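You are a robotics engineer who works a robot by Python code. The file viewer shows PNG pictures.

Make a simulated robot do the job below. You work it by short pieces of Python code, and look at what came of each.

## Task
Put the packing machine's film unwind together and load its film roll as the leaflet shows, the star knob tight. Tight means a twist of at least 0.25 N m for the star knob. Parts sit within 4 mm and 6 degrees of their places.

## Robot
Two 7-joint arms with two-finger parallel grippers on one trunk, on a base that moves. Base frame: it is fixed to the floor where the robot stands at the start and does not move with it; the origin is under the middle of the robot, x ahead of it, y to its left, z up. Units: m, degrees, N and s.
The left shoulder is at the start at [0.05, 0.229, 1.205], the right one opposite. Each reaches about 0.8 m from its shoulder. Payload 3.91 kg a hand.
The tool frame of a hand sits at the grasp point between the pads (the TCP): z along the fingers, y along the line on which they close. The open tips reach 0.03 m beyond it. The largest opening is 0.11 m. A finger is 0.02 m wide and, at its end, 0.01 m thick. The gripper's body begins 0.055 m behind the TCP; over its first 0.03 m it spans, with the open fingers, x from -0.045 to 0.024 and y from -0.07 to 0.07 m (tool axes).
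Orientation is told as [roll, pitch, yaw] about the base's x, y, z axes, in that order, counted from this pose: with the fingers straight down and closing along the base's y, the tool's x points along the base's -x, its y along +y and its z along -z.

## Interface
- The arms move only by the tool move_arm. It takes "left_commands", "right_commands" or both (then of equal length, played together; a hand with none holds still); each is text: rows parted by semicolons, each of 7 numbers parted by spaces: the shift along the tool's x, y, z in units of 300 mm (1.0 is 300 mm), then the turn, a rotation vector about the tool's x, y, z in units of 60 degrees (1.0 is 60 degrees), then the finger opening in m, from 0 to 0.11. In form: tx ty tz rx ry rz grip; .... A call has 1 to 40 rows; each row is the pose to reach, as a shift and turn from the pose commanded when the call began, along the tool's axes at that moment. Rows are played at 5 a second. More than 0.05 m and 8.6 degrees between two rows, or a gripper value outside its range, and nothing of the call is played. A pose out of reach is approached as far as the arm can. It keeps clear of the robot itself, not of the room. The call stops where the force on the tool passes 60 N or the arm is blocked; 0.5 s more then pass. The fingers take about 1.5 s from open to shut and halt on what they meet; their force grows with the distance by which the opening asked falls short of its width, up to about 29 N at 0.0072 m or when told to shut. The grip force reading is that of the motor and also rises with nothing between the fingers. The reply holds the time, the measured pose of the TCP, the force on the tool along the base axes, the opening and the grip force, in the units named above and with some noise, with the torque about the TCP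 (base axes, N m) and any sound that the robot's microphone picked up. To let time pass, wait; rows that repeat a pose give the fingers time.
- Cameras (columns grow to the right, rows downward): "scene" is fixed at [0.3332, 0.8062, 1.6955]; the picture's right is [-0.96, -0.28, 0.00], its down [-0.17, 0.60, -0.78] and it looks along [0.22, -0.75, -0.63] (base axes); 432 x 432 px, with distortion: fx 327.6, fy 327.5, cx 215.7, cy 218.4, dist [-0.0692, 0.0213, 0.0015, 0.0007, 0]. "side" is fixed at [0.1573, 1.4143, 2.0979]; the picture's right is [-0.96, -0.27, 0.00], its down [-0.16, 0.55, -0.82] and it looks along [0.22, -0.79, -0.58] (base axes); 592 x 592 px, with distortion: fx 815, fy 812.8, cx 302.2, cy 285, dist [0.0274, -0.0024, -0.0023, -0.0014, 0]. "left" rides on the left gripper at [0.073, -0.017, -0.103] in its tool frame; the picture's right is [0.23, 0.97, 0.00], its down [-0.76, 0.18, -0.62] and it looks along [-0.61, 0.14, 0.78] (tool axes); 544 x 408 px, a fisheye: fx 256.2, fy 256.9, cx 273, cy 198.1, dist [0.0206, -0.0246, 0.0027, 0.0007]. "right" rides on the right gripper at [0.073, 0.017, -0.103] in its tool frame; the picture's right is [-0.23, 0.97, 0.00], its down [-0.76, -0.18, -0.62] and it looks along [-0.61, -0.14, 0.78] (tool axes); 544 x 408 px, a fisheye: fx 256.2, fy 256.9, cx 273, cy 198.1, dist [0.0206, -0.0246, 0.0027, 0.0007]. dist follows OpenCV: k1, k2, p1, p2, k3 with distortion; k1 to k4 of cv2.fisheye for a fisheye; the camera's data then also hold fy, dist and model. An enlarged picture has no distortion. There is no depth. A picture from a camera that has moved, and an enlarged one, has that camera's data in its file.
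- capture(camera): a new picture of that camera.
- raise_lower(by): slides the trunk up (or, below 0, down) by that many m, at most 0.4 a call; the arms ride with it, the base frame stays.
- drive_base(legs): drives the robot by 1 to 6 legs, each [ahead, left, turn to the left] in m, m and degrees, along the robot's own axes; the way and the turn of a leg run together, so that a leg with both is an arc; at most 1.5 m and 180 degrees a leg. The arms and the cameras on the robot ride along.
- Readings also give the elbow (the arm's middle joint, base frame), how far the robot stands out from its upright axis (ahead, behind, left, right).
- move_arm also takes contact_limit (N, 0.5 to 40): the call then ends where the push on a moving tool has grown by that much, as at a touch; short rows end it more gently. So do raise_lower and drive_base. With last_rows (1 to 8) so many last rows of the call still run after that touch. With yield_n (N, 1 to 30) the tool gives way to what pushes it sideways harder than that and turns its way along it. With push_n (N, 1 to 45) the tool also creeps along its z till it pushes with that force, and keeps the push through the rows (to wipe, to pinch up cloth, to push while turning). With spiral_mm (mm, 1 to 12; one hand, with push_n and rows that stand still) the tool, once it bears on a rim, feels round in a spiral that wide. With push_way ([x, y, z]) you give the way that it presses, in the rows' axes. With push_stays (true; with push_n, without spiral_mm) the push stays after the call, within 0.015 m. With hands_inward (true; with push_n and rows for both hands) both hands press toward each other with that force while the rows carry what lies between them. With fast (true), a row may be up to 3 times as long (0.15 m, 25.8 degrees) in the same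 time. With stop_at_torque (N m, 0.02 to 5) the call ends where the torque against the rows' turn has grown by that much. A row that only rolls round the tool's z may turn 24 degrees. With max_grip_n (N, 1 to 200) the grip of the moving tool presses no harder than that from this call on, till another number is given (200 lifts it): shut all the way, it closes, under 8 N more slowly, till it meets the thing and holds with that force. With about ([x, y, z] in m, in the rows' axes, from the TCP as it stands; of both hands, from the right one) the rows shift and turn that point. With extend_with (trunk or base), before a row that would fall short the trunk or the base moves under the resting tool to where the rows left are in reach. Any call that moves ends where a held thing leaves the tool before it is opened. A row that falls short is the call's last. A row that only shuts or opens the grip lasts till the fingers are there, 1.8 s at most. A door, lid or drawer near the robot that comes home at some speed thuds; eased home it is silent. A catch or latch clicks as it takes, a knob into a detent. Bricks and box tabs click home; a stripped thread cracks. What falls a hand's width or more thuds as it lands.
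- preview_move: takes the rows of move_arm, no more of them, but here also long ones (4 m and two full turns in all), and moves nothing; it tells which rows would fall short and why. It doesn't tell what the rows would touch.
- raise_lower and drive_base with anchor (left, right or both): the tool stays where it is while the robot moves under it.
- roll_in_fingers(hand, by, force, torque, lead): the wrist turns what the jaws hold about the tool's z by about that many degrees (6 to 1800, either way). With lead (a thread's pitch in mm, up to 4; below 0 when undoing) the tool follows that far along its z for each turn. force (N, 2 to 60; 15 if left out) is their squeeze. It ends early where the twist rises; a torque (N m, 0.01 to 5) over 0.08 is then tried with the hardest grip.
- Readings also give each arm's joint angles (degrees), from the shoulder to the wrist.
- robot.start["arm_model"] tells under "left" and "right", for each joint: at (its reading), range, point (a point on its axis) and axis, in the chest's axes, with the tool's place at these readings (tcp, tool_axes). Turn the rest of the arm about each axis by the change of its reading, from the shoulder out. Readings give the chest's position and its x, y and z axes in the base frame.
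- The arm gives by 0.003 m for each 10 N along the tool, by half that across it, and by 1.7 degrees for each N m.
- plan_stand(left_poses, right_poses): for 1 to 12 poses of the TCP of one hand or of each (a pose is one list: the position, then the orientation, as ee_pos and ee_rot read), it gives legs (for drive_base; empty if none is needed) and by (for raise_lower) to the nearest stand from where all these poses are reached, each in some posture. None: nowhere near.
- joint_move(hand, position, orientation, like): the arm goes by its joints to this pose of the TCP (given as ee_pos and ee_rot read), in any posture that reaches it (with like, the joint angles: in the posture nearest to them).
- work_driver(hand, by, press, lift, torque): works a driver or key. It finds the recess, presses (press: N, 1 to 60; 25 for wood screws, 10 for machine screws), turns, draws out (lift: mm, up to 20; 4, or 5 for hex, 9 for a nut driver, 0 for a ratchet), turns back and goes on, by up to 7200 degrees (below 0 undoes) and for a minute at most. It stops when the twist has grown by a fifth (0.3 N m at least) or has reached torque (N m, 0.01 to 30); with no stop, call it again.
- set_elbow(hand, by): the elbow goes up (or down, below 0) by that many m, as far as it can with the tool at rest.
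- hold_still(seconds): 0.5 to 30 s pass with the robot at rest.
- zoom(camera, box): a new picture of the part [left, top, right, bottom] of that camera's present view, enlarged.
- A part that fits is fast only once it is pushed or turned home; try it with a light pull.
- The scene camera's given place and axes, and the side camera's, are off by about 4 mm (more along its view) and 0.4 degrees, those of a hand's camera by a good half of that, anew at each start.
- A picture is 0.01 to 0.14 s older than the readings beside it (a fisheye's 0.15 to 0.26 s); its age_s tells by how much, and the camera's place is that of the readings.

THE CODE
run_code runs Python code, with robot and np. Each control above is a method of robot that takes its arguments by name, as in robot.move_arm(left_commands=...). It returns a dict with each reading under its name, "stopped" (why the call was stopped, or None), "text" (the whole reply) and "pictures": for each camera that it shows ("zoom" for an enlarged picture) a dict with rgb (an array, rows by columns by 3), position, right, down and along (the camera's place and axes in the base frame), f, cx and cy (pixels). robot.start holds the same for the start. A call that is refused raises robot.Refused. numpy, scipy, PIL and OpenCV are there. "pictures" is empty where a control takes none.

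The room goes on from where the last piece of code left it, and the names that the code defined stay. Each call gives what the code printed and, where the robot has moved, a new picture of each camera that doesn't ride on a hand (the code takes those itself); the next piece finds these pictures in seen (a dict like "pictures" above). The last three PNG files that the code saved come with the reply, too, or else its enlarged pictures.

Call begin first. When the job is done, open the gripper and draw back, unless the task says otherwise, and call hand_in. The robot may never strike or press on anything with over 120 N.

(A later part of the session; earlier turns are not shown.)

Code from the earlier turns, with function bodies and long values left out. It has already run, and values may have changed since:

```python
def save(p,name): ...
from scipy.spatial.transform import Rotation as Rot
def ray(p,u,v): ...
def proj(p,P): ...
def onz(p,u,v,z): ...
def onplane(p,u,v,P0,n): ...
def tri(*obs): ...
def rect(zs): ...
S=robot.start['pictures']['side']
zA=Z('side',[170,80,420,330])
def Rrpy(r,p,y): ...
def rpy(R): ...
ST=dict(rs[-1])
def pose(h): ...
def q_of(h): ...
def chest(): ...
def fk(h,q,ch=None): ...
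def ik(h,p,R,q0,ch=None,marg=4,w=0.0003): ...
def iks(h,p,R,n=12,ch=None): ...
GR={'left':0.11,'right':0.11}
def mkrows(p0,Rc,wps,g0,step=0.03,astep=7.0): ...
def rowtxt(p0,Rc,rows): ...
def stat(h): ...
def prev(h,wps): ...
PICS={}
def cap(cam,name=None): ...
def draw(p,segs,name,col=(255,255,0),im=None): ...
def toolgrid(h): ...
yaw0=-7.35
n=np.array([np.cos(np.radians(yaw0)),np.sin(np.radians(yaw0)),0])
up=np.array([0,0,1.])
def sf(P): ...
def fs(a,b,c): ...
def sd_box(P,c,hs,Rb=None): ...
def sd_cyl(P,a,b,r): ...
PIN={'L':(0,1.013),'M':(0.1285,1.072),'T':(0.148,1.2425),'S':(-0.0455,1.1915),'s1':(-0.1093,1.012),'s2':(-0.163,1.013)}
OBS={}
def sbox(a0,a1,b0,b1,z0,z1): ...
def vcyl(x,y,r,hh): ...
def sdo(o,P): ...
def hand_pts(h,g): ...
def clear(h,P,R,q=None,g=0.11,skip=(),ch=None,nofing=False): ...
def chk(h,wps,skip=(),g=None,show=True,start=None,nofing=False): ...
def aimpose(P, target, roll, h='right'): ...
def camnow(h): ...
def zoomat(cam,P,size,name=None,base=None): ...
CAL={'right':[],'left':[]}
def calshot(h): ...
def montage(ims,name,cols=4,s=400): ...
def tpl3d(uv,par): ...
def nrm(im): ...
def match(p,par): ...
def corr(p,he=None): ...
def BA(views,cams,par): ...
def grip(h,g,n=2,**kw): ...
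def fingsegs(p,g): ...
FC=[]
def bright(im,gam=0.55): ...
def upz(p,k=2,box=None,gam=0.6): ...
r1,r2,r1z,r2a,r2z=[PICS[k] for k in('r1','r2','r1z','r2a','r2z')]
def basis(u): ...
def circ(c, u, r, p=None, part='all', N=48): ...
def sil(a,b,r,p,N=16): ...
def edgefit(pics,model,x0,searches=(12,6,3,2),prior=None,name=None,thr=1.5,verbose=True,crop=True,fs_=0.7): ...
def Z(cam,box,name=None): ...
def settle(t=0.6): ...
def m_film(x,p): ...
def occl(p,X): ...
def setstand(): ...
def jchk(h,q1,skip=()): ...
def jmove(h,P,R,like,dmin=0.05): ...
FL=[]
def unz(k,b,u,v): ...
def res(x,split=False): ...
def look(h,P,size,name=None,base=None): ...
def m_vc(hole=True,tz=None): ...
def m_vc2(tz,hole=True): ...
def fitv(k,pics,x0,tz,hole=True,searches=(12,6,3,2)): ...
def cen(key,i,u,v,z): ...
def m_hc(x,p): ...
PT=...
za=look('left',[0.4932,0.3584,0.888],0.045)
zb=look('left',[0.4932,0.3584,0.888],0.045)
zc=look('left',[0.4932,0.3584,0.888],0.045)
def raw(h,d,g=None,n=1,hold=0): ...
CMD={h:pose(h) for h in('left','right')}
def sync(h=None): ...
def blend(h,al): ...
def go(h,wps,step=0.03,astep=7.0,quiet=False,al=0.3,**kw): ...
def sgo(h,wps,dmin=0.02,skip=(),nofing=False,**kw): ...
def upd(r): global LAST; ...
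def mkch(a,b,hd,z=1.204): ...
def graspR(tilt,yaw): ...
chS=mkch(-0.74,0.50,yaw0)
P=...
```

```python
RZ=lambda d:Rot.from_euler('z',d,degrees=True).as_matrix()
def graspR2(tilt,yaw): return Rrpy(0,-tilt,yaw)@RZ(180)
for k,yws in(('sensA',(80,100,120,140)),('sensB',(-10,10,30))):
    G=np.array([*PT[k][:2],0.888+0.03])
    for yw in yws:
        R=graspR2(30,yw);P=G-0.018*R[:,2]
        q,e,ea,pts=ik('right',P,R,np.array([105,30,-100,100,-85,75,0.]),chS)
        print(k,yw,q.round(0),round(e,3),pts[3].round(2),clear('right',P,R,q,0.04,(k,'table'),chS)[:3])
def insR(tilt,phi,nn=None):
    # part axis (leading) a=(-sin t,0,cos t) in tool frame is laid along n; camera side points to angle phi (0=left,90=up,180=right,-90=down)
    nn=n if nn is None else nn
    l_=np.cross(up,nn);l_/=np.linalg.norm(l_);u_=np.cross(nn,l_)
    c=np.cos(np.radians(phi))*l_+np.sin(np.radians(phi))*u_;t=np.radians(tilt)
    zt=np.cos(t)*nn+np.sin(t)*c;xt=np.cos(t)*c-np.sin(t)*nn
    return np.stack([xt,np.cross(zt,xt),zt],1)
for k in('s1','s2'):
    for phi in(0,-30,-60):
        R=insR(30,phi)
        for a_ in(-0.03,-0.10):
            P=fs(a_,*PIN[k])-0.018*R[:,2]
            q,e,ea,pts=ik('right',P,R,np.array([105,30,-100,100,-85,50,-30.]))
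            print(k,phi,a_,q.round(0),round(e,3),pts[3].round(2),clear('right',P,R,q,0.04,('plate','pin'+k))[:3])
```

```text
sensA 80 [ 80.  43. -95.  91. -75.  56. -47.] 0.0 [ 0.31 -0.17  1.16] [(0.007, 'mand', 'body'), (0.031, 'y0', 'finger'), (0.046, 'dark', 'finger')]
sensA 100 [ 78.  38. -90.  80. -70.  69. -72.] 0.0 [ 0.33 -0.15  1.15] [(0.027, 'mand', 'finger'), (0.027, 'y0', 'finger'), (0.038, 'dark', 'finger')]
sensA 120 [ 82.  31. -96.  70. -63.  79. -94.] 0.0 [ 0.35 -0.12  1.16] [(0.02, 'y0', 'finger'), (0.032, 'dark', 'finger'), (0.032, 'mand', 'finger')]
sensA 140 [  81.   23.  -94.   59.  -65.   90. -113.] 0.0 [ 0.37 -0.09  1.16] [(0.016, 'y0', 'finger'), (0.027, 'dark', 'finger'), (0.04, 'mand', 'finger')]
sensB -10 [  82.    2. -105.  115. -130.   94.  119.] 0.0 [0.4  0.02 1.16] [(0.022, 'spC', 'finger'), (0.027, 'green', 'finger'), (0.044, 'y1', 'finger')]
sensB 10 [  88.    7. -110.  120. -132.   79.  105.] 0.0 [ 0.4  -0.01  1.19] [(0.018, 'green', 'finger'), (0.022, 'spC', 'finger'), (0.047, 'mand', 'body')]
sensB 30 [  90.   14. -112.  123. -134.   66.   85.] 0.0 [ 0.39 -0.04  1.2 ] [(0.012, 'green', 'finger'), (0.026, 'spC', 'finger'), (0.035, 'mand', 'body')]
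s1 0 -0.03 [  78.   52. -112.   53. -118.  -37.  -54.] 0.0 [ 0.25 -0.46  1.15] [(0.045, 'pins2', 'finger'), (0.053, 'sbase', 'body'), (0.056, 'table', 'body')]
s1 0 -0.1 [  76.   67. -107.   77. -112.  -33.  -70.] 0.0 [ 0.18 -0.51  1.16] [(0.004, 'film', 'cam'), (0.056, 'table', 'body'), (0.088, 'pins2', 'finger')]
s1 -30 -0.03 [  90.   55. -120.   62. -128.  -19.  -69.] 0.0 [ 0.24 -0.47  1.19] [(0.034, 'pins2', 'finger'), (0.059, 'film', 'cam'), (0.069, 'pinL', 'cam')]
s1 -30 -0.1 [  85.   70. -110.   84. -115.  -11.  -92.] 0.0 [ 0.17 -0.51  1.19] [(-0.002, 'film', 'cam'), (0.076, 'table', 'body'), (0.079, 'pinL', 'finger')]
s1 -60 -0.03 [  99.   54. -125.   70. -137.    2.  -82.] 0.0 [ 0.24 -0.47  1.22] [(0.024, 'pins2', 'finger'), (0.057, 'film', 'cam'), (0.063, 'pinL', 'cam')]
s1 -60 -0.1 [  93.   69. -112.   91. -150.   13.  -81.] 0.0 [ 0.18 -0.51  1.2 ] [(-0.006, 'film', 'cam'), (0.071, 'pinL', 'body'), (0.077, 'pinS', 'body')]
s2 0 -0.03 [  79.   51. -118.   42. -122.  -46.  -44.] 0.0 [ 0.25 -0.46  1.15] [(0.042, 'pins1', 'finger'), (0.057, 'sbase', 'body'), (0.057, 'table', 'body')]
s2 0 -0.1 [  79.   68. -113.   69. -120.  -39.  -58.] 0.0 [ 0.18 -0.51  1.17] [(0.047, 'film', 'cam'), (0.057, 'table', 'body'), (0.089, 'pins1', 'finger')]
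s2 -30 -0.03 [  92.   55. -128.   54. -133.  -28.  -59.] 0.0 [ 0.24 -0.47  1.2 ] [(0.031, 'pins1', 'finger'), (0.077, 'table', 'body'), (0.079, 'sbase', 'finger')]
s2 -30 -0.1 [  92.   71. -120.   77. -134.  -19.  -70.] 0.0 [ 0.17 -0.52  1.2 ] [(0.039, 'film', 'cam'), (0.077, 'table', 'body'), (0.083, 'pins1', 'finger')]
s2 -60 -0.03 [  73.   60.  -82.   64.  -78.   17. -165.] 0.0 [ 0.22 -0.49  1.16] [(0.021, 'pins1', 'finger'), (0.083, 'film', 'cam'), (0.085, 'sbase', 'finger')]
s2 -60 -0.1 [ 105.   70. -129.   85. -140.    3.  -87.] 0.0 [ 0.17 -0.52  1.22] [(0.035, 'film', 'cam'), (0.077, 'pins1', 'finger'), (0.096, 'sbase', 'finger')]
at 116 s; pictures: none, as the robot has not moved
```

```python
r1c=corr(PICS['r1']);f2c=corr(PICS['film2']);f1c=corr(PICS['film1'])
for p,uv in[(r1c,(143,92)),(r1c,(77,46)),(r1c,(190,79)),(r2a,(275,341)),(r2a,(0,157)),(f2c,(0,175)),(f2c,(150,385)),(f1c,(0,375)),(f1c,(60,455))]:
    print(uv,sf(onz(p,*uv,0)),sf(onz(p,*uv,0.1)))
for uv in[(276,300),(322,292)]: print(sf(onz(corr(dict(S,cam='side')),*uv,0)))
print(sf(tri((f2c,104,367),(r2a,125,267))[0]),tri((f2c,104,367),(r2a,125,267))[1], sf(tri((f2c,104,367),(zA,440,358))[0]),tri((f2c,104,367),(zA,440,358))[1])
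z=Z('side',[330,200,590,460],'w')
print(sf(onz(corr(z),262,152,0)),sf(onz(corr(z),262,152,0.1)))
```

```text
(143, 92) [ 0.8411 -1.0782  0.    ] [ 0.7392 -0.996   0.1   ]
(77, 46) [ 0.1385 -1.1639  0.    ] [ 0.0893 -1.0753  0.1   ]
(190, 79) [ 0.8943 -0.6753  0.    ] [ 0.7883 -0.6234  0.1   ]
(275, 341) [ 0.6677 -1.2179  0.    ] [ 0.5972 -1.1128  0.1   ]
(0, 157) [-0.1165 -1.256   0.    ] [-0.1334 -1.1483  0.1   ]
(0, 175) [-0.3182 -1.1264  0.    ] [-0.331  -1.0347  0.1   ]
(150, 385) [ 0.5534 -1.1585  0.    ] [ 0.471  -1.0643  0.1   ]
(0, 375) [ 0.2514 -1.1738  0.    ] [ 0.1994 -1.0825  0.1   ]
(60, 455) [ 0.6794 -1.1751  0.    ] [ 0.5933 -1.0837  0.1   ]
[ 0.4212 -0.9358  0.    ]
[ 0.2604 -1.0692  0.    ]
[-0.0301 -0.629   0.6293] [0.0004, 0.0004] [-0.0476 -0.6003  0.6603] [0.0043, 0.0043]
[-0.1833 -1.4739  0.    ] [-0.2129 -1.326   0.1   ]
at 116 s; pictures: w.png
```

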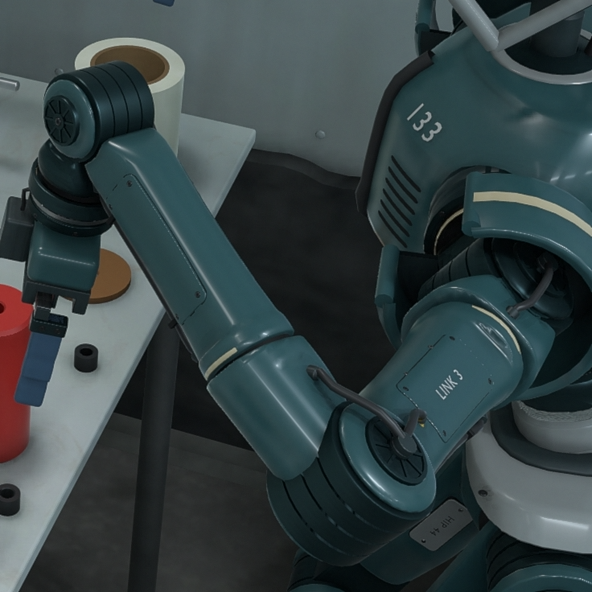

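```python
OBS['wall']=sbox(-2,1,-0.8,-0.59,0,2.5)
def drive_to(a,b,hd):
    cp,cR=chest();h0=np.degrees(np.arctan2(cR[1,0],cR[0,0]));legs=[]
    if abs(hd-h0)>0.7: legs.append([0.,0.,float(hd-h0)]);h0=hd
    d=RZ(h0).T@(fs(a,b,cp[2])-cp);legs.append([float(d[0]),float(d[1]),0.])
    r=upd(robot.drive_base(legs=legs));sync()
    cp,cR=chest();print('base',sf(cp),np.degrees(np.arctan2(cR[1,0],cR[0,0])).round(2),ST['robot x, y, heading']);stat('left');stat('right')
drive_to(-0.74,0.50,yaw0)
```

```text
base [-0.7391  0.5039  1.204 ] -7.41 [0.0746, 0.2936, -7.5]
left pos [0.5, 0.6005, 1.2182] rot [-0.1, -10.3, 2.7] F [-0.4, -0.1, 0.3] M [-0.02, 0.02, -0.02] gap 0.1093 gf 0.1 q [123.4, 73.5, -88.7, 110.7, -76.3, 110.6, -130.7] elb [0.2831, 0.7896, 1.2645] chz 1.204
right pos [0.4247, 0.026, 1.2177] rot [0.2, -10.0, -7.7] F [0.8, 0.0, -0.5] M [0.03, -0.03, 0.01] gap 0.0499 gf 0.1 q [126.7, 54.9, -92.6, 115.8, -67.6, 100.3, -117.1] elb [0.2226, -0.2042, 1.317] chz 1.204
at 120 s; pictures: scene, side
```

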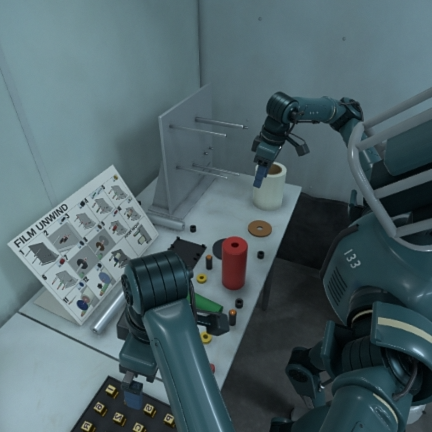

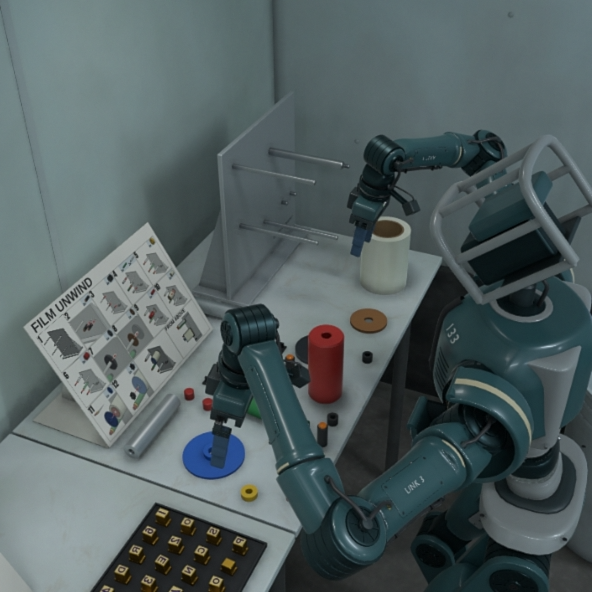

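```python
Rg=graspR2(30,105);G=np.array([*PT['sensA'][:2],0.888+0.03])
sgo('right',[([0.53,0.03,1.15],Rg,0.045),(G-0.018*Rg[:,2]+[0,0,0.07],Rg)],dmin=0.015)
settle();b=cap('right','a');za=look('right',G,0.07,'b',base=b)
```

```text
chk [(0.026, 'mand', 'finger', 21), (0.033, 'pinT', 'wrist', 14), (0.037, 'sensA', 'finger', 21)] ikerr 0.0000 limit margin 15 q [  96.   37. -106.   81.  -53.   70.  -78.] n 22
right pos [0.5596, 0.1001, 1.0069] rot [0.2, 30.0, -74.7] F [-0.2, 0.6, 0.7] M [0.0, -0.03, 0.02] gap 0.0448 gf 0.1 q [95.9, 36.8, -105.2, 80.8, -53.5, 70.7, -77.9] elb [0.3343, -0.1458, 1.2226] chz 1.2031
at 124 s; pictures: scene, side, a.png, b.png
```

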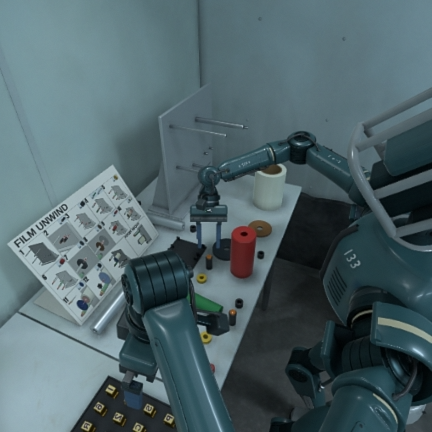

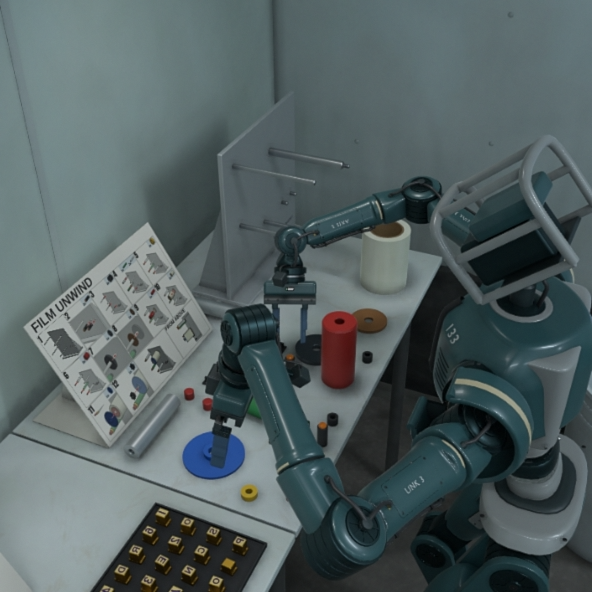

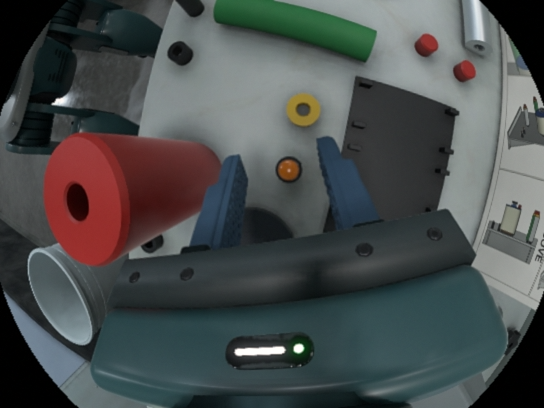

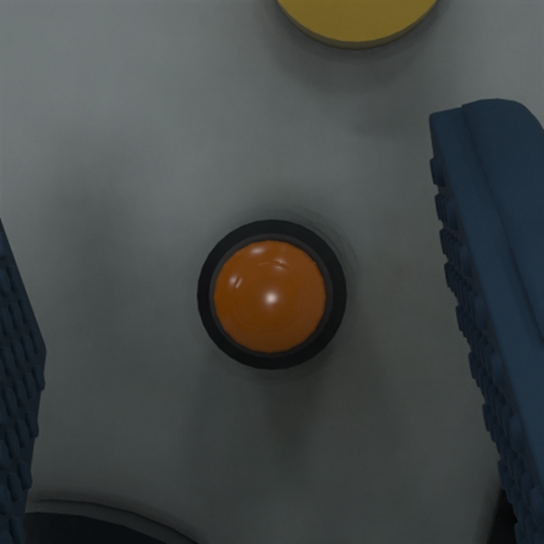

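```python
print(LAST['text'][-400:])
zs=Z('side',[270,270,410,410],'s');zs2=Z('scene',[185,190,295,300],'s2')
b=corr(PICS['a']);c0=tri((corr(zs),*((np.array([339,322])-270)*592/140)),(b,77,200));print(c0)
outs=[];xm=edgefit([zs,PICS['a']],m_vc2(0.886),[*c0[0][:2],0.155,0.0375,0.01],searches=(6,4,3,2),prior=[.005,.005,.001,.0005,.0005],name='tmp');print(xm,xm[:2]-PT['mand'][:2])
```

```text
ht_finger_gap: 0.0448
right_finger_force: 0.2
right_joint angles: [95.9, 36.8, -105.2, 80.9, -53.6, 70.6, -77.8]
right_elbow: [0.3343, -0.1458, 1.2226]
trunk travel left (down, up): [-0.424, 0.079]
robot x, y, heading: [0.0747, 0.2938, -7.5]
stands out: [0.592, 0.295, 0.583, 0.469]
chest position: [0.0788, 0.2909, 1.2031]
chest axes: [[0.9916, -0.1291, 0.0], [0.1291, 0.9916, 0.0], [0.0, 0.0, 1.0]]
(array([0.4538, 0.0933, 1.0409]), [0.0, 0.0])
fit n,medres [(99, 0.7), (90, 0.74)]
[0.4532 0.0921 0.154  0.0376 0.01  ] [-0.0146 -0.0518]
at 124 s; pictures: s.png, s2.png, tmp.png
```

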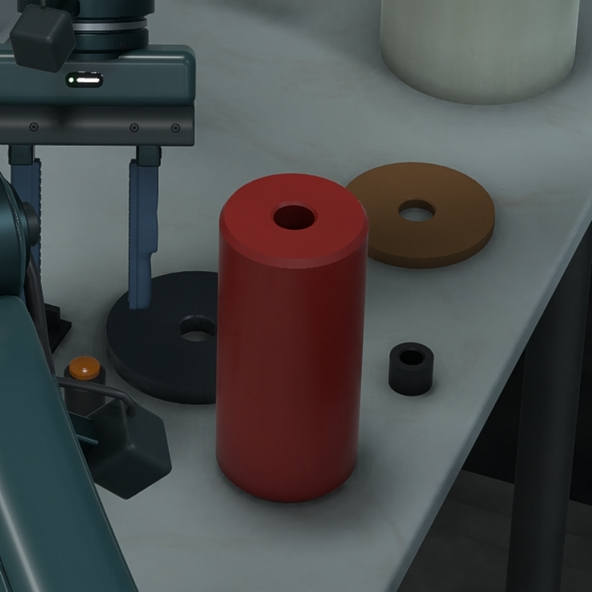

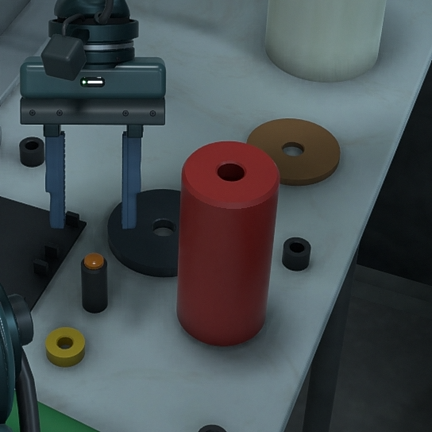

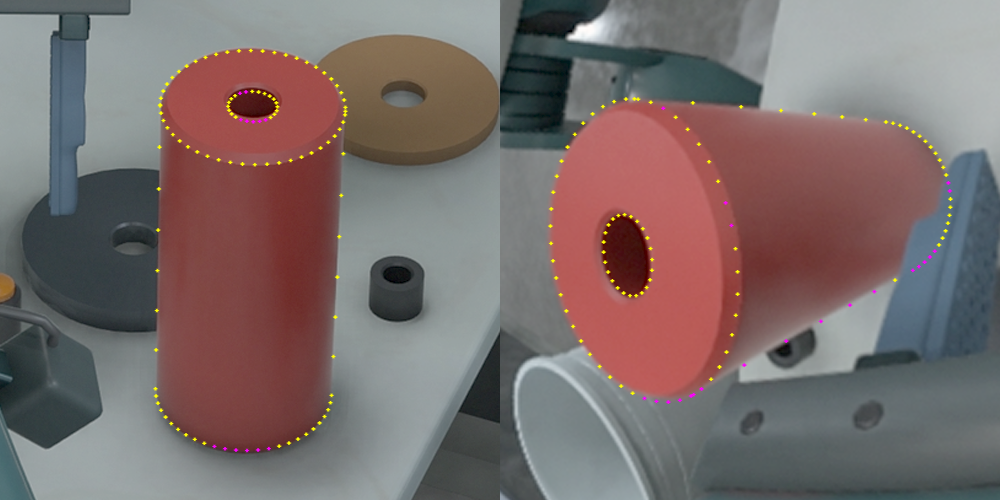

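```python
PT['mand']=(0.4532,0.0921,0.157,0.0375);OBS['mand']=vcyl(0.4532,0.0921,0.0375,0.157)
def m_circ(r,u=up): return lambda x,p:[circ(np.array(x[:3]),u,r,N=72)]
c0=onz(corr(za),272,294,0.888+0.048)
xs=edgefit([za],m_circ(0.011),c0,searches=(8,4,2),name='tmp');print(xs)
zy=look('right',[0.562,0.163,0.9],0.05)
b=corr(PICS['a']);c0=onz(b,303,110,0.9)
xy=edgefit([zy],lambda x,p:[circ(np.array(x[:3]),up,0.016,N=72),circ(np.array(x[:3]),up,0.0073,N=24)],c0,searches=(12,6,3,2),name='tmp2');print(xy)
print(tri((corr(za),272,297),(corr(zs),85,367)))
```

```text
fit n,medres [(72, 0.09)]
[0.5587 0.1083 0.9265]
fit n,medres [(96, 0.13)]
[0.5669 0.1653 0.8915]
(array([0.5587, 0.1082, 0.9325]), [0.0005, 0.0005])
at 124 s; pictures: tmp.png, tmp2.png
```

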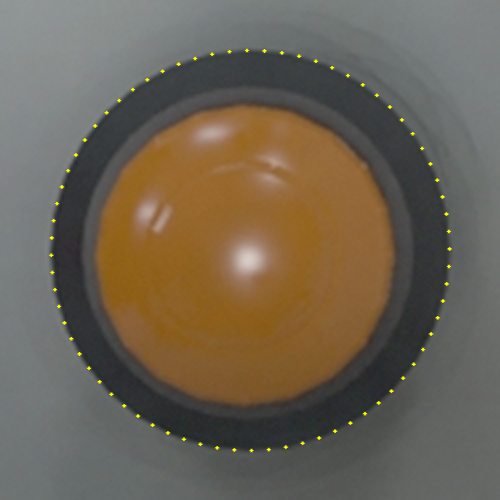

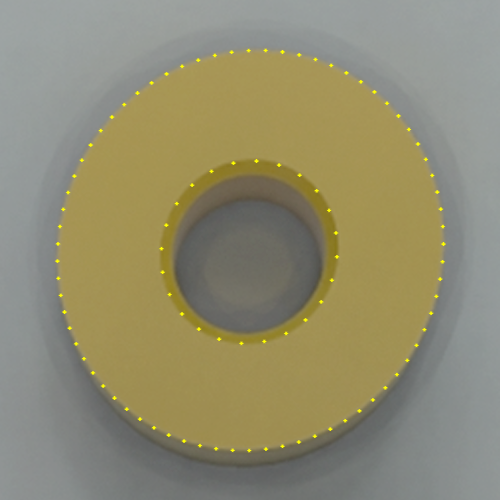

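```python
TZ=0.880;setstand()
PT['sensA']=(0.5587,0.1083,.053,.011);PT['y0']=(0.5669,0.1653,.012,.016)
for k,(x_,y_,hh,r_) in PT.items(): OBS[k]=vcyl(x_,y_,r_,hh)
OBS['film']=vcyl(0.4294,-0.3068,0.062,0.163)
G=np.array([0.5587,0.1083,TZ+0.031]);Pg=G-0.018*Rg[:,2]
sgo('right',[(Pg+[0,0,0.05],Rg,0.042),(Pg,Rg)],dmin=0.008,skip=('sensA',),step=0.01)
settle();za=look('right',G,0.06,'b')
xs=edgefit([za],m_circ(0.011),xs,searches=(20,8,4,2),name='tmp');P,R=pose('right');print(xs,'in tool',R.T@(np.r_[xs[:2],G[2]]-P))
```

```text
chk [(0.011, 'mand', 'body', 1), (0.017, 'table', 'finger', 4), (0.027, 'y0', 'finger', 4)] ikerr 0.0000 limit margin 40 q [  88.   35. -107.   77.  -56.   64.  -83.] n 5
right pos [0.5612, 0.1012, 0.9271] rot [0.1, 30.1, -75.2] F [0.8, 0.6, 0.1] M [-0.04, 0.01, 0.01] gap 0.0418 gf 0.0 q [87.7, 35.0, -107.8, 77.2, -55.8, 63.6, -82.6] elb [0.338, -0.1378, 1.1887] chz 1.2042
fit n,medres [(72, 0.11)]
[0.5593 0.1086 0.9268] in tool [-0.0019 -0.0001  0.0181]
at 127 s; pictures: scene, side, b.png, tmp.png
```

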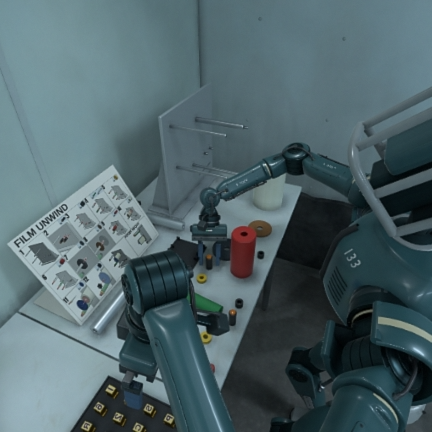

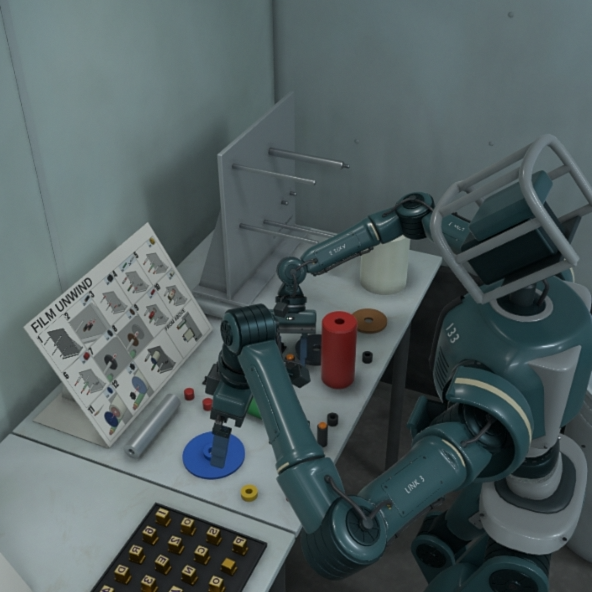

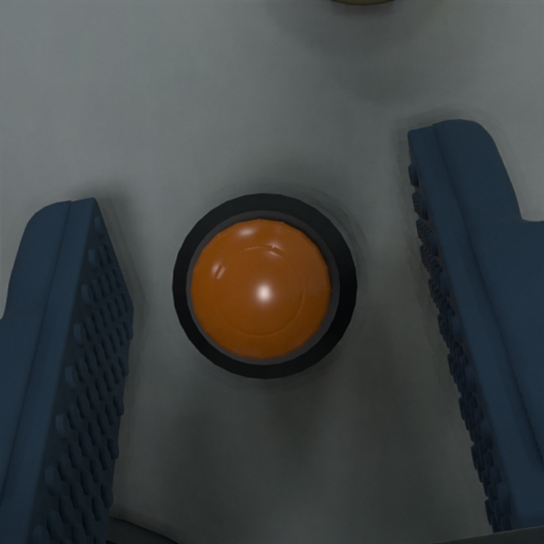

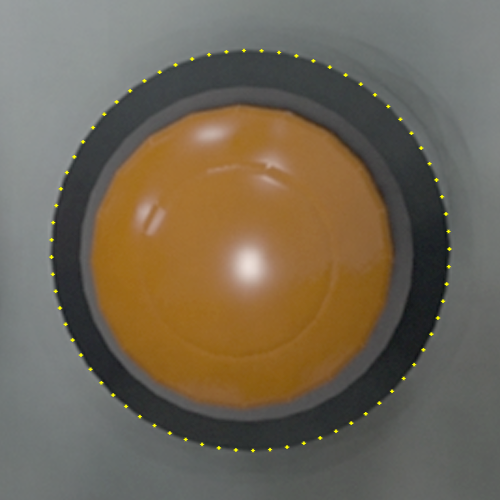

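```python
grip('right',0.028,1);grip('right',0.0,4);settle();stat('right')
za=look('right',G,0.06);xs=edgefit([za],m_circ(0.011),xs,searches=(12,6,3,2));P,R=pose('right')
HELD={'h':'right','tip':R.T@(np.r_[xs[:2],TZ]-P),'ax':R.T@(-up),'top':R.T@(xs-P)};print(HELD)
del OBS['sensA']
go('right',[(Pg+[0,-0.0,0.02],Rg)],step=0.01,quiet=True)
sgo('right',[(Pg+[0.005,-0.01,0.08],Rg),([0.53,0.04,1.17],Rg)],dmin=0.008)
settle();P,R=pose('right');za=look('right',P+R@HELD['top'],0.06,'b');xs=edgefit([za],m_circ(0.011,R@HELD['ax']),P+R@HELD['top'],searches=(12,6,3,2));print(R.T@(xs-P))
```

```text
right pos [0.5602, 0.1001, 0.9279] rot [0.0, 30.1, -75.2] F [0.8, 1.0, -0.2] M [0.02, -0.01, 0.01] gap 0.0208 gf 28.6 q [87.8, 35.0, -107.8, 77.3, -55.9, 63.6, -82.6] elb [0.3385, -0.135, 1.1872] chz 1.2042
fit n,medres [(68, 0.14)]
{'h': 'right', 'tip': array([-0.0167,  0.0004,  0.0457]), 'ax': array([-0.5015, -0.    ,  0.8652]), 'top': array([0.0068, 0.0004, 0.0051])}
chk [(0.014, 'mand', 'body', 0), (0.039, 'pinT', 'fore', 8), (0.052, 'table', 'finger', 0)] ikerr 0.0000 limit margin 25 q [ 112.   46. -100.   82.  -46.   90.  -74.] n 13
right pos [0.5305, 0.0409, 1.1698] rot [-0.1, 30.0, -75.1] F [0.6, 0.6, -0.1] M [-0.01, -0.02, -0.01] gap 0.0208 gf 28.3 q [112.1, 45.5, -100.0, 82.0, -46.5, 90.2, -74.1] elb [0.2842, -0.1765, 1.287] chz 1.2043
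fit n,medres [(37, 1.05)]
[ 0.0022 -0.0016  0.0121]
at 133 s; pictures: scene, side, b.png
```

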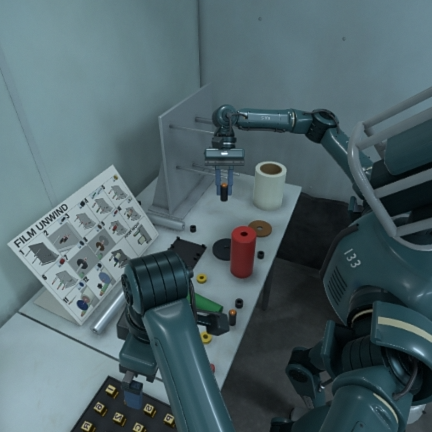

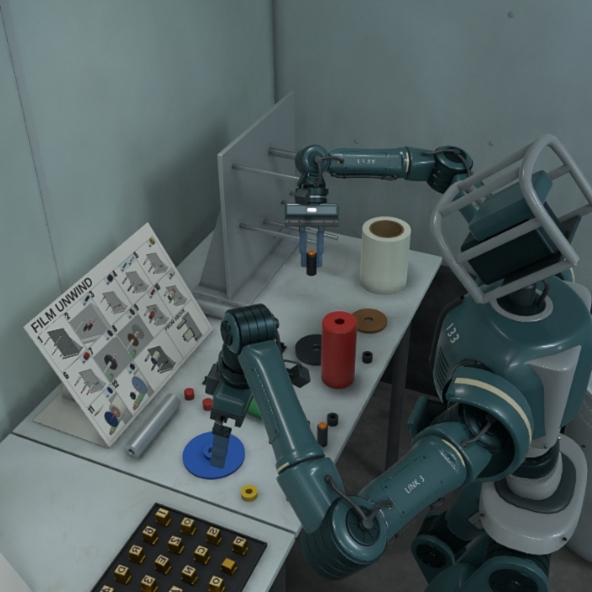

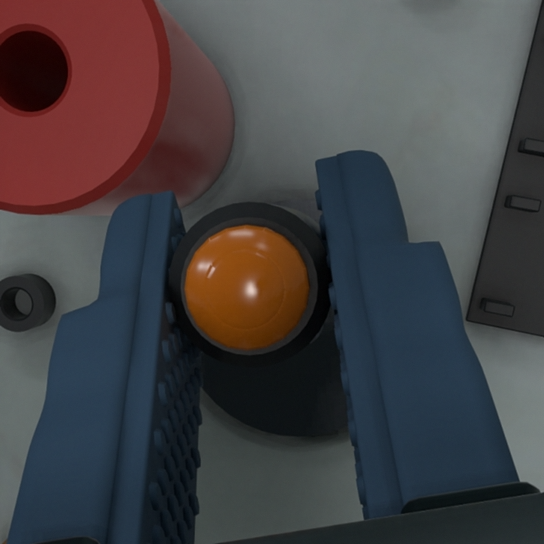

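```python
def ring(c,u,r): X=circ(np.array(c),u,r,N=48)[0];return np.vstack([X,X[:1]])
u=upz(corr(za),2,(100,130,420,450),0.5)
draw(u,[ring(P+R@HELD['top'],R@HELD['ax'],0.011),ring(P+R@HELD['tip'],R@HELD['ax'],0.011)]+fingsegs(u,0.022),'b')
print(za['tcp'],za['position'],za['R'].T@(za['position']-za['tcp']),za['f'],za['cx'],za['cy'],za['age_s'])
zs=look('side',P+R@HELD['top'],0.1);u=upz(corr(zs),1,None,0.6);draw(u,[ring(P+R@HELD['top'],R@HELD['ax'],0.011),ring(P+R@HELD['tip'],R@HELD['ax'],0.011)],'s')
```

```text
[0.5306 0.0411 1.1697] [0.5429 0.057  1.2957] [ 0.0736  0.0158 -0.103 ] 974.8 226.3 375.1 0.209
at 133 s; pictures: b.png, s.png
```

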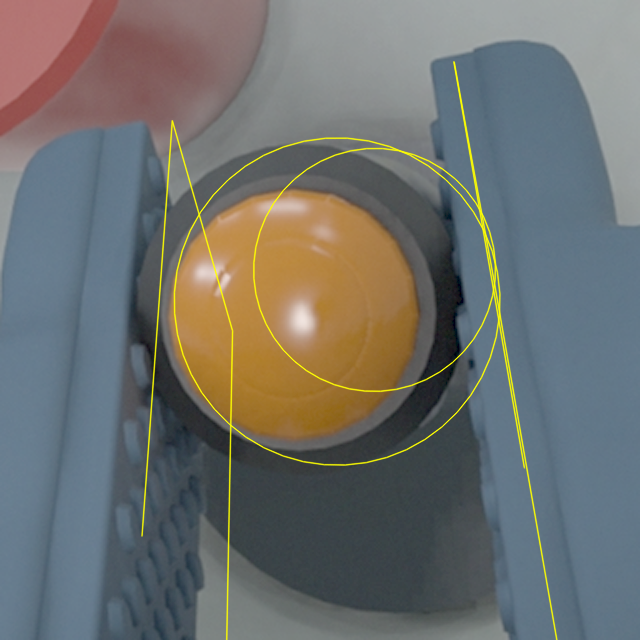

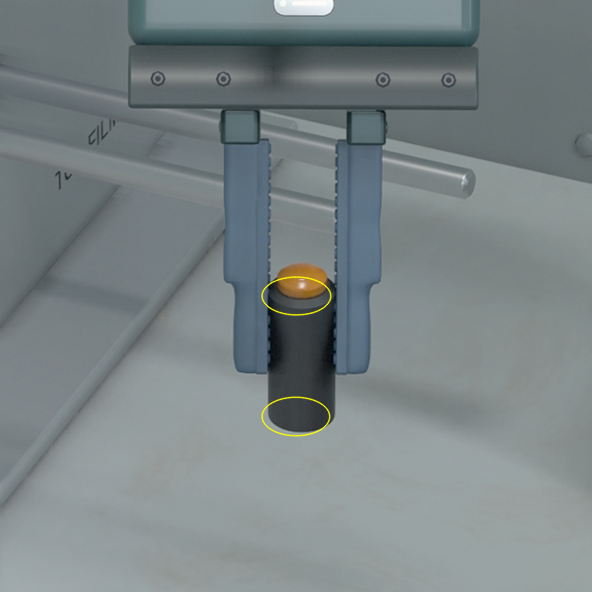

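```python
for h in('right','left'):
    L_=CAL[h]+(FC+[PICS['film1'],PICS['film2'],za] if h=='right' else FL)
    o=np.array([z['R'].T@(z['position']-z['tcp']) for z in L_]);print(h);print((o*1000).round(1).T)
    Ms=Rot.from_matrix([z['R'].T@np.stack([z['right'],z['down'],z['along']],1) for z in L_]);m=Ms.mean();print(np.degrees((Ms*m.inv()).as_rotvec()).round(2).T);print(m.as_matrix().T)
for i in range(4):
    c=robot.capture(camera='right');p=c['pictures']['right'];print(p['position'],p['along'],c['taken']);settle();print(ST['right_ee_pos'],ST['right_ee_rot'],ST['chest position'],ST['clock'])
```

```text
right
[[  72.5   73.4   72.6   73.4   72.9   73.4   73.    72.8   72.6   72.6
    72.6   73.2   72.3   73.6]
 [  16.7   17.5   17.2   17.8   16.6   17.6   17.1   17.5   17.6   17.6
    17.6   16.3   16.8   15.8]
 [-103.5 -102.1 -104.8 -102.6 -103.1 -103.8 -102.4 -102.7 -103.  -103.
  -103.  -102.4 -100.9 -103. ]]
[[-0.03  0.1  -0.   -0.   -0.05 -0.08 -0.05 -0.06  0.04  0.05  0.04 -0.05
   0.02  0.06]
 [-0.01  0.06 -0.04 -0.09  0.17  0.03 -0.04 -0.18  0.01  0.01  0.01  0.08
   0.02 -0.03]
 [ 0.    0.07 -0.09 -0.01 -0.   -0.   -0.04  0.05  0.01  0.01  0.01  0.
   0.09 -0.1 ]]
[[-0.2269  0.9739  0.0005]
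 [-0.7619 -0.1772 -0.6229]
 [-0.6066 -0.1418  0.7823]]
left
[[  73.9   73.5   73.    74.3   72.    75.6   74.    72.8   72.8   72.8]
 [ -14.7  -16.6  -16.6  -15.5  -16.3  -15.7  -18.4  -16.3  -16.3  -16.3]
 [-101.6 -101.4 -104.2 -101.7 -104.  -103.5 -103.  -102.5 -102.5 -102.5]]
[[ 0.03  0.08  0.04  0.06  0.02 -0.09 -0.04 -0.03 -0.03 -0.03]
 [ 0.04 -0.11  0.07 -0.02 -0.06 -0.13  0.17  0.01  0.01  0.01]
 [ 0.03  0.04  0.04  0.08  0.    0.07 -0.03 -0.08 -0.08 -0.08]]
[[ 0.2274  0.9738 -0.0003]
 [-0.7616  0.1776 -0.6232]
 [-0.6068  0.142   0.7821]]
[0.5429 0.057  1.2957] [-0.1034 -0.1674 -0.9804] 
[0.5306, 0.041, 1.1696] [-0.1, 30.0, -75.1] [0.078, 0.2905, 1.2043] 133.6
[0.5429 0.0569 1.2956] [-0.1034 -0.1673 -0.9804] 
[0.5306, 0.041, 1.1697] [-0.1, 30.0, -75.1] [0.078, 0.2905, 1.2043] 134.2
[0.5429 0.0569 1.2956] [-0.1034 -0.1673 -0.9804] 
[0.5306, 0.041, 1.1696] [-0.1, 30.0, -75.1] [0.078, 0.2905, 1.2043] 134.8
[0.5429 0.0569 1.2956] [-0.1034 -0.1673 -0.9804] 
[0.5306, 0.041, 1.1697] [-0.1, 30.0, -75.1] [0.078, 0.2905, 1.2043] 135.4
at 135 s; pictures: scene, side
```

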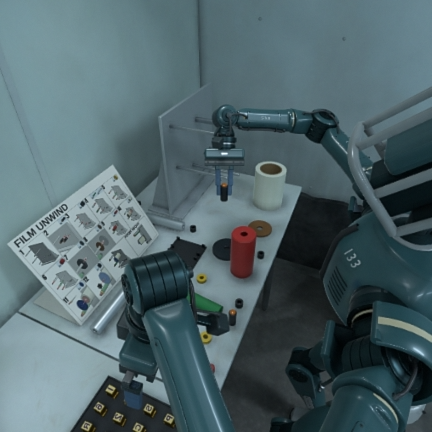

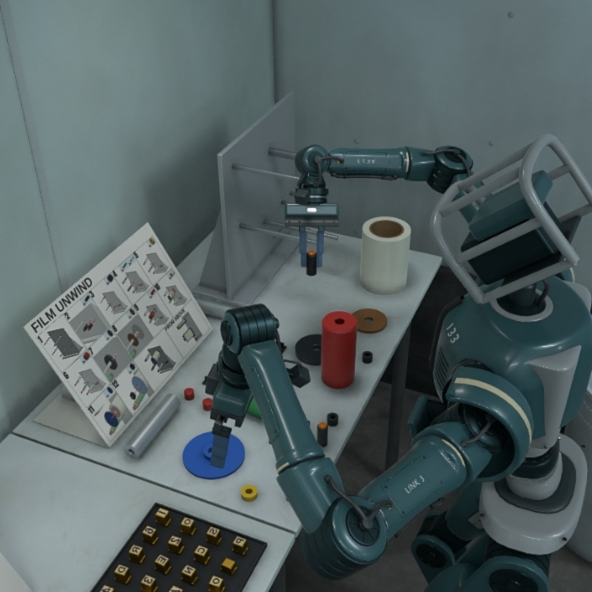

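```python
CAMT={}
for h,z in(('right',FC[0]),('left',FL[1])):
    c=corr(z);CAMT[h]=(z['R'].T@(c['position']-z['tcp']),z['R'].T@np.stack([c['right'],c['down'],c['along']],1));print(CAMT[h][0])
def setpose(p,P,R):
    q=dict(p);o,M=CAMT[p['cam']];q['tcp']=np.array(P);q['R']=R;q['position']=P+R@o;q['right'],q['down'],q['along']=(R@M).T;q['corr']=True
    return q
Y0=np.array([0.5669,0.1653,0.892])
def meas():
    settle(0.5);z=look('right',Y0,0.05);out=[]
    for PP,RR in(CMD['right'],pose('right')):
        q=setpose(z,PP,RR)
        x=edgefit([q],lambda x,p:[circ(np.array([x[0],x[1],Y0[2]]),up,0.016,N=72)],Y0[:2] if not out else out[0],searches=(25,12,6,3,2),verbose=False);out.append(x)
    return np.r_[out[0]-Y0[:2],out[1]-Y0[:2]]*1000
sgo('right',([0.60,0.08,1.06],Rg),dmin=0.02)
P0=CMD['right'][0].copy()
for d in([0,0,0],[0.001,0,0],[0.002,0,0],[0.001,0,0],[0,0,0],[0,0.001,0],[0,0.002,0],[0,0,0],[0.03,0,0],[0,0,0],[0,0.03,0],[0,0,0],[0,0,0.04],[0,0,0]):
    go('right',(P0+d,Rg),quiet=True,al=0);print(d,meas().round(2))
```

```text
[ 0.0772  0.0134 -0.1054]
[ 0.0732 -0.019  -0.1015]
chk [(0.032, 'pinT', 'fore', 4), (0.082, 'mand', 'finger', 3), (0.121, 'plate', 'wrist', 6)] ikerr 0.0000 limit margin 27 q [  99.   32. -103.   67.  -50.   81.  -83.] n 7
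right pos [0.6016, 0.078, 1.0597] rot [-0.1, 30.0, -75.0] F [0.0, -0.7, -0.3] M [-0.02, -0.01, -0.01] gap 0.0208 gf 28.9 q [98.9, 32.0, -102.7, 66.1, -50.1, 81.3, -82.9] elb [0.3474, -0.1243, 1.2431] chz 1.2047
[0, 0, 0] [ 0.54 -0.83 -0.22 -0.95]
[0.001, 0, 0] [ 1.57 -0.78 -0.19 -1.  ]
[0.002, 0, 0] [ 1.25 -1.47  0.5  -0.68]
[0.001, 0, 0] [ 1.03 -0.8   0.58 -0.98]
[0, 0, 0] [ 0.85 -0.75 -0.43 -1.68]
[0, 0.001, 0] [ 0.78 -0.86  1.05 -0.75]
[0, 0.002, 0] [ 1.   -0.82  1.01 -0.57]
[0, 0, 0] [ 0.56 -1.38  0.74 -1.56]
[0.03, 0, 0] [ 2.28 -1.48  0.29 -0.48]
[0, 0, 0] [ 1.72 -1.37  1.68  0.07]
[0, 0.03, 0] [ 0.73 -1.58 -0.07 -1.2 ]
[0, 0, 0] [ 1.08 -1.04 -0.82  0.31]
[0, 0, 0.04] [ 0.84 -2.6  -0.69 -0.99]
[0, 0, 0] [ 1.29 -1.79  0.79 -0.31]
at 152 s; pictures: scene, side, 328_zoom.png, 332_zoom.png, 336_zoom.png
```

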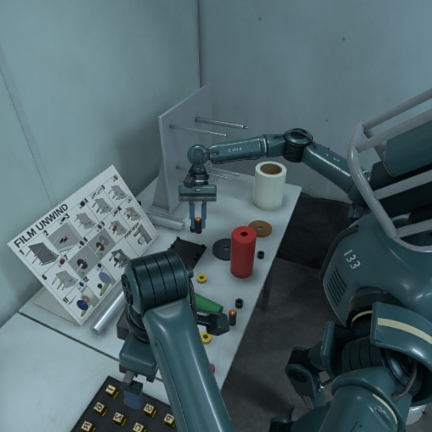

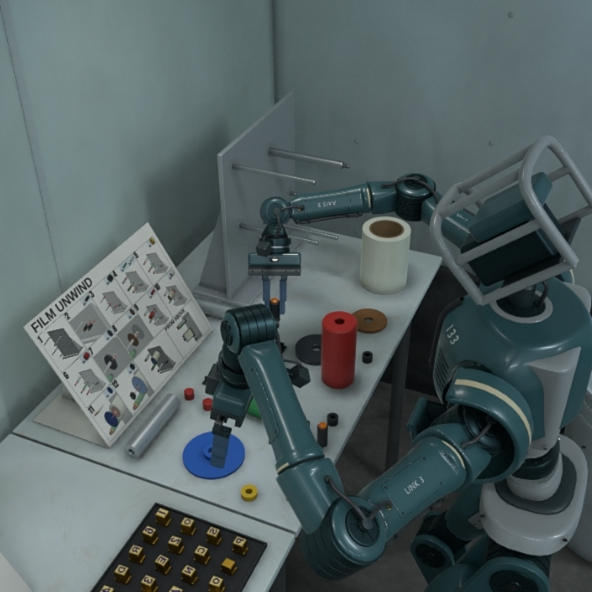

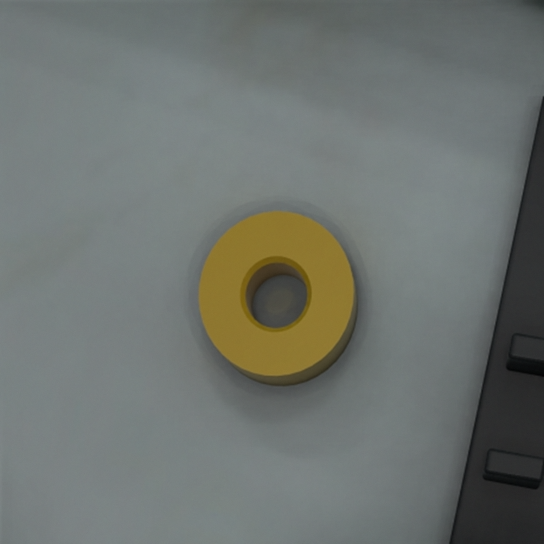

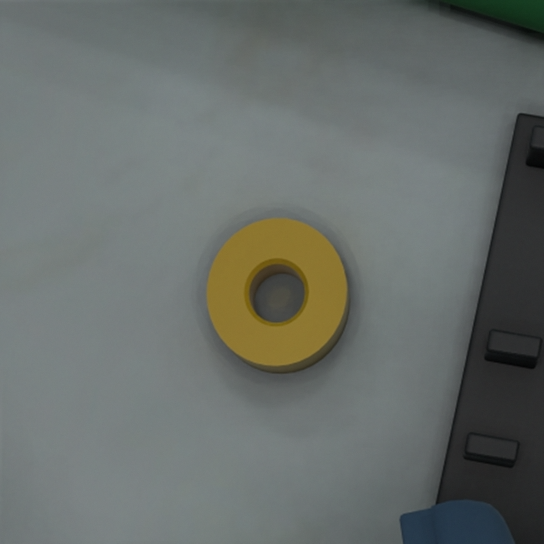

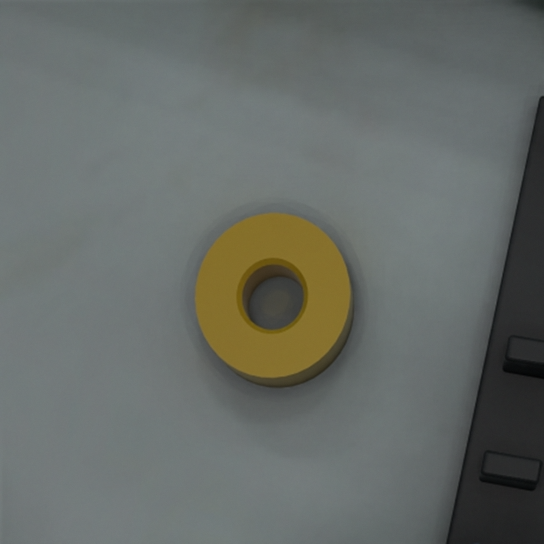

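```python
def bestpose(h):
    P,R=pose(h);Pc,Rc=CMD[h]
    if np.linalg.norm(P-Pc)<0.004 and np.degrees(Rot.from_matrix(R@Rc.T).magnitude())<0.8: return Pc.copy(),Rc.copy()
    return P,R
def fin(p,cam,name):
    p['cam']=cam
    if cam in('left','right'): p=setpose(p,*bestpose(cam));p['g']=ST[cam+'_finger_gap']
    else: p=corr(p)
    if name: PICS[name]=p;save(p,name+'.png')
    return p
def cap(cam,name=None): return fin(robot.capture(camera=cam)['pictures'][cam],cam,name)
def Z(cam,box,name=None): return fin(robot.zoom(camera=cam,box=[float(x) for x in box])['pictures']['zoom'],cam,name)
go.__defaults__=(0.03,7.0,False,0.15)
sgo('right',[([0.56,0.05,1.12],Rg),(fs(-0.33,0.26,1.22),Rg)])
# re-measure sensor in the hand against a plain background
settle();P,R=CMD['right'];za=look('right',P+R@HELD['top'],0.06)
xs=edgefit([za],m_circ(0.011,R@HELD['ax']),P+R@HELD['top'],searches=(20,12,6,3,2),name='tmp');print(R.T@(xs-P),HELD['top'])
drive_to(-0.76,0.17,yaw0)
```

```text
chk [(0.03, 'pinT', 'fore', 1), (0.081, 'mand', 'finger', 2), (0.126, 'plate', 'wrist', 0)] ikerr 0.0000 limit margin 16 q [120.  59. -97.  93. -44.  99. -69.] n 12
right pos [0.4564, -0.002, 1.2215] rot [-0.2, 30.0, -75.1] F [0.7, -0.7, -0.7] M [0.01, 0.01, -0.03] gap 0.0208 gf 28.5 q [120.6, 58.1, -98.1, 92.6, -43.4, 98.3, -69.7] elb [0.22, -0.2128, 1.2943] chz 1.2021
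fit n,medres [(44, 0.67)]
[0.003  0.     0.0103] [0.0068 0.0004 0.0051]
base [-0.7607  0.175   1.2041] -7.68 [0.018, -0.0261, -7.6]
left pos [0.439, 0.2758, 1.2209] rot [0.0, -10.3, 2.4] F [-0.4, -0.5, -0.3] M [0.01, 0.02, 0.03] gap 0.1093 gf 0.0 q [123.5, 73.4, -88.7, 110.6, -76.2, 110.7, -130.7] elb [0.2239, 0.4658, 1.2621] chz 1.2041
right pos [0.3913, -0.3245, 1.2222] rot [-0.1, 30.0, -75.4] F [-0.2, 0.8, -0.7] M [0.02, 0.04, -0.01] gap 0.0208 gf 28.9 q [120.6, 58.0, -98.1, 92.6, -43.3, 98.3, -69.7] elb [0.1596, -0.5354, 1.2912] chz 1.2041
at 158 s; pictures: scene, side, tmp.png
```

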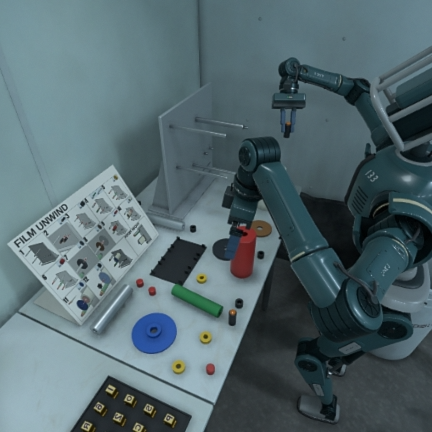

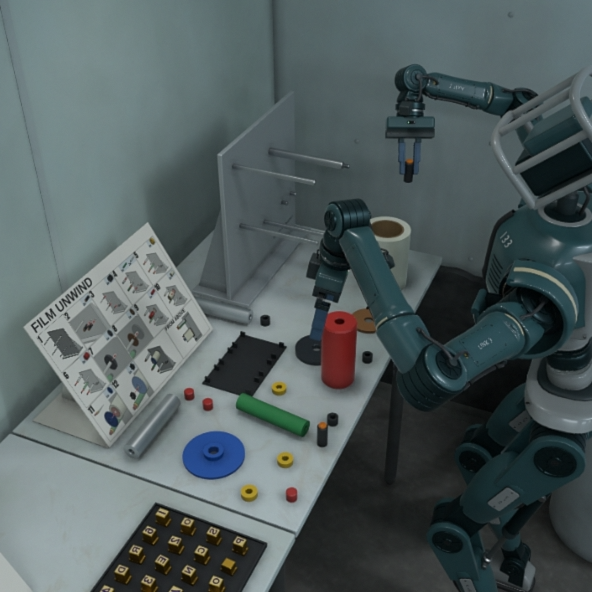

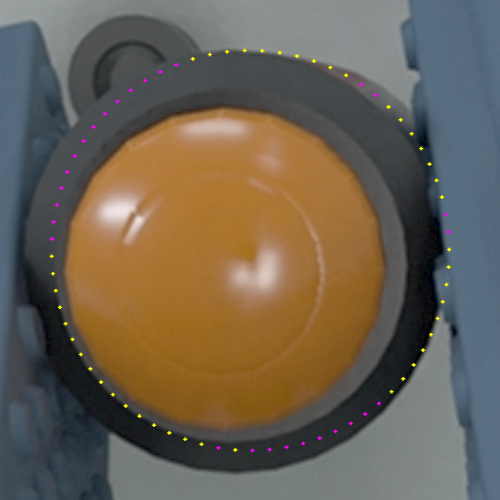

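```python
def tcp_for(tip,R): return np.array(tip)-R@HELD['tip']
def align(R,nn=None):
    # smallest turn that lays the held axis along nn
    nn=n if nn is None else nn
    return Rot.align_vectors([nn],[R@HELD['ax']])[0].as_matrix()@R
Ri=align(insR(30,-10))
wp=[(tcp_for(fs(-0.22,-0.19,1.17),Ri),Ri),(tcp_for(fs(-0.07,-0.17,1.10),Ri),Ri),(tcp_for(fs(-0.045,-0.137,1.05),Ri),Ri)]
sgo('right',wp,dmin=0.025)
settle();b=cap('right','a');za=look('right',fs(-0.005,-0.137,1.012),0.09,'b',base=b)
```

```text
chk [(0.04, 'film', 'cam', 28), (0.059, 'pins2', 'finger', 28), (0.061, 'pins1', 'finger', 28)] ikerr 0.0011 limit margin 4 q [  44.   49.  -40.   75.  -54.   20. -165.] n 29
  >> right hand out of reach, approached as far as the arm can: row 14 (row 14: joint 3, 7 at its end (1 is at the shoulder); short by 0.006 m and 0.0 degrees)
fell short [-0.1596 -0.0312  0.1112]
right pos [0.4772, -0.4664, 1.1622] rot [84.6, -8.5, -67.1] F [-0.5, -0.8, 0.2] M [0.03, 0.01, 0.02] gap 0.0208 gf 28.7 q [122.5, 92.0, -125.2, 110.0, -17.5, 11.9, -173.7] elb [0.0037, -0.5725, 1.1899] chz 1.1984
at 162 s; pictures: scene, side, a.png, b.png
```

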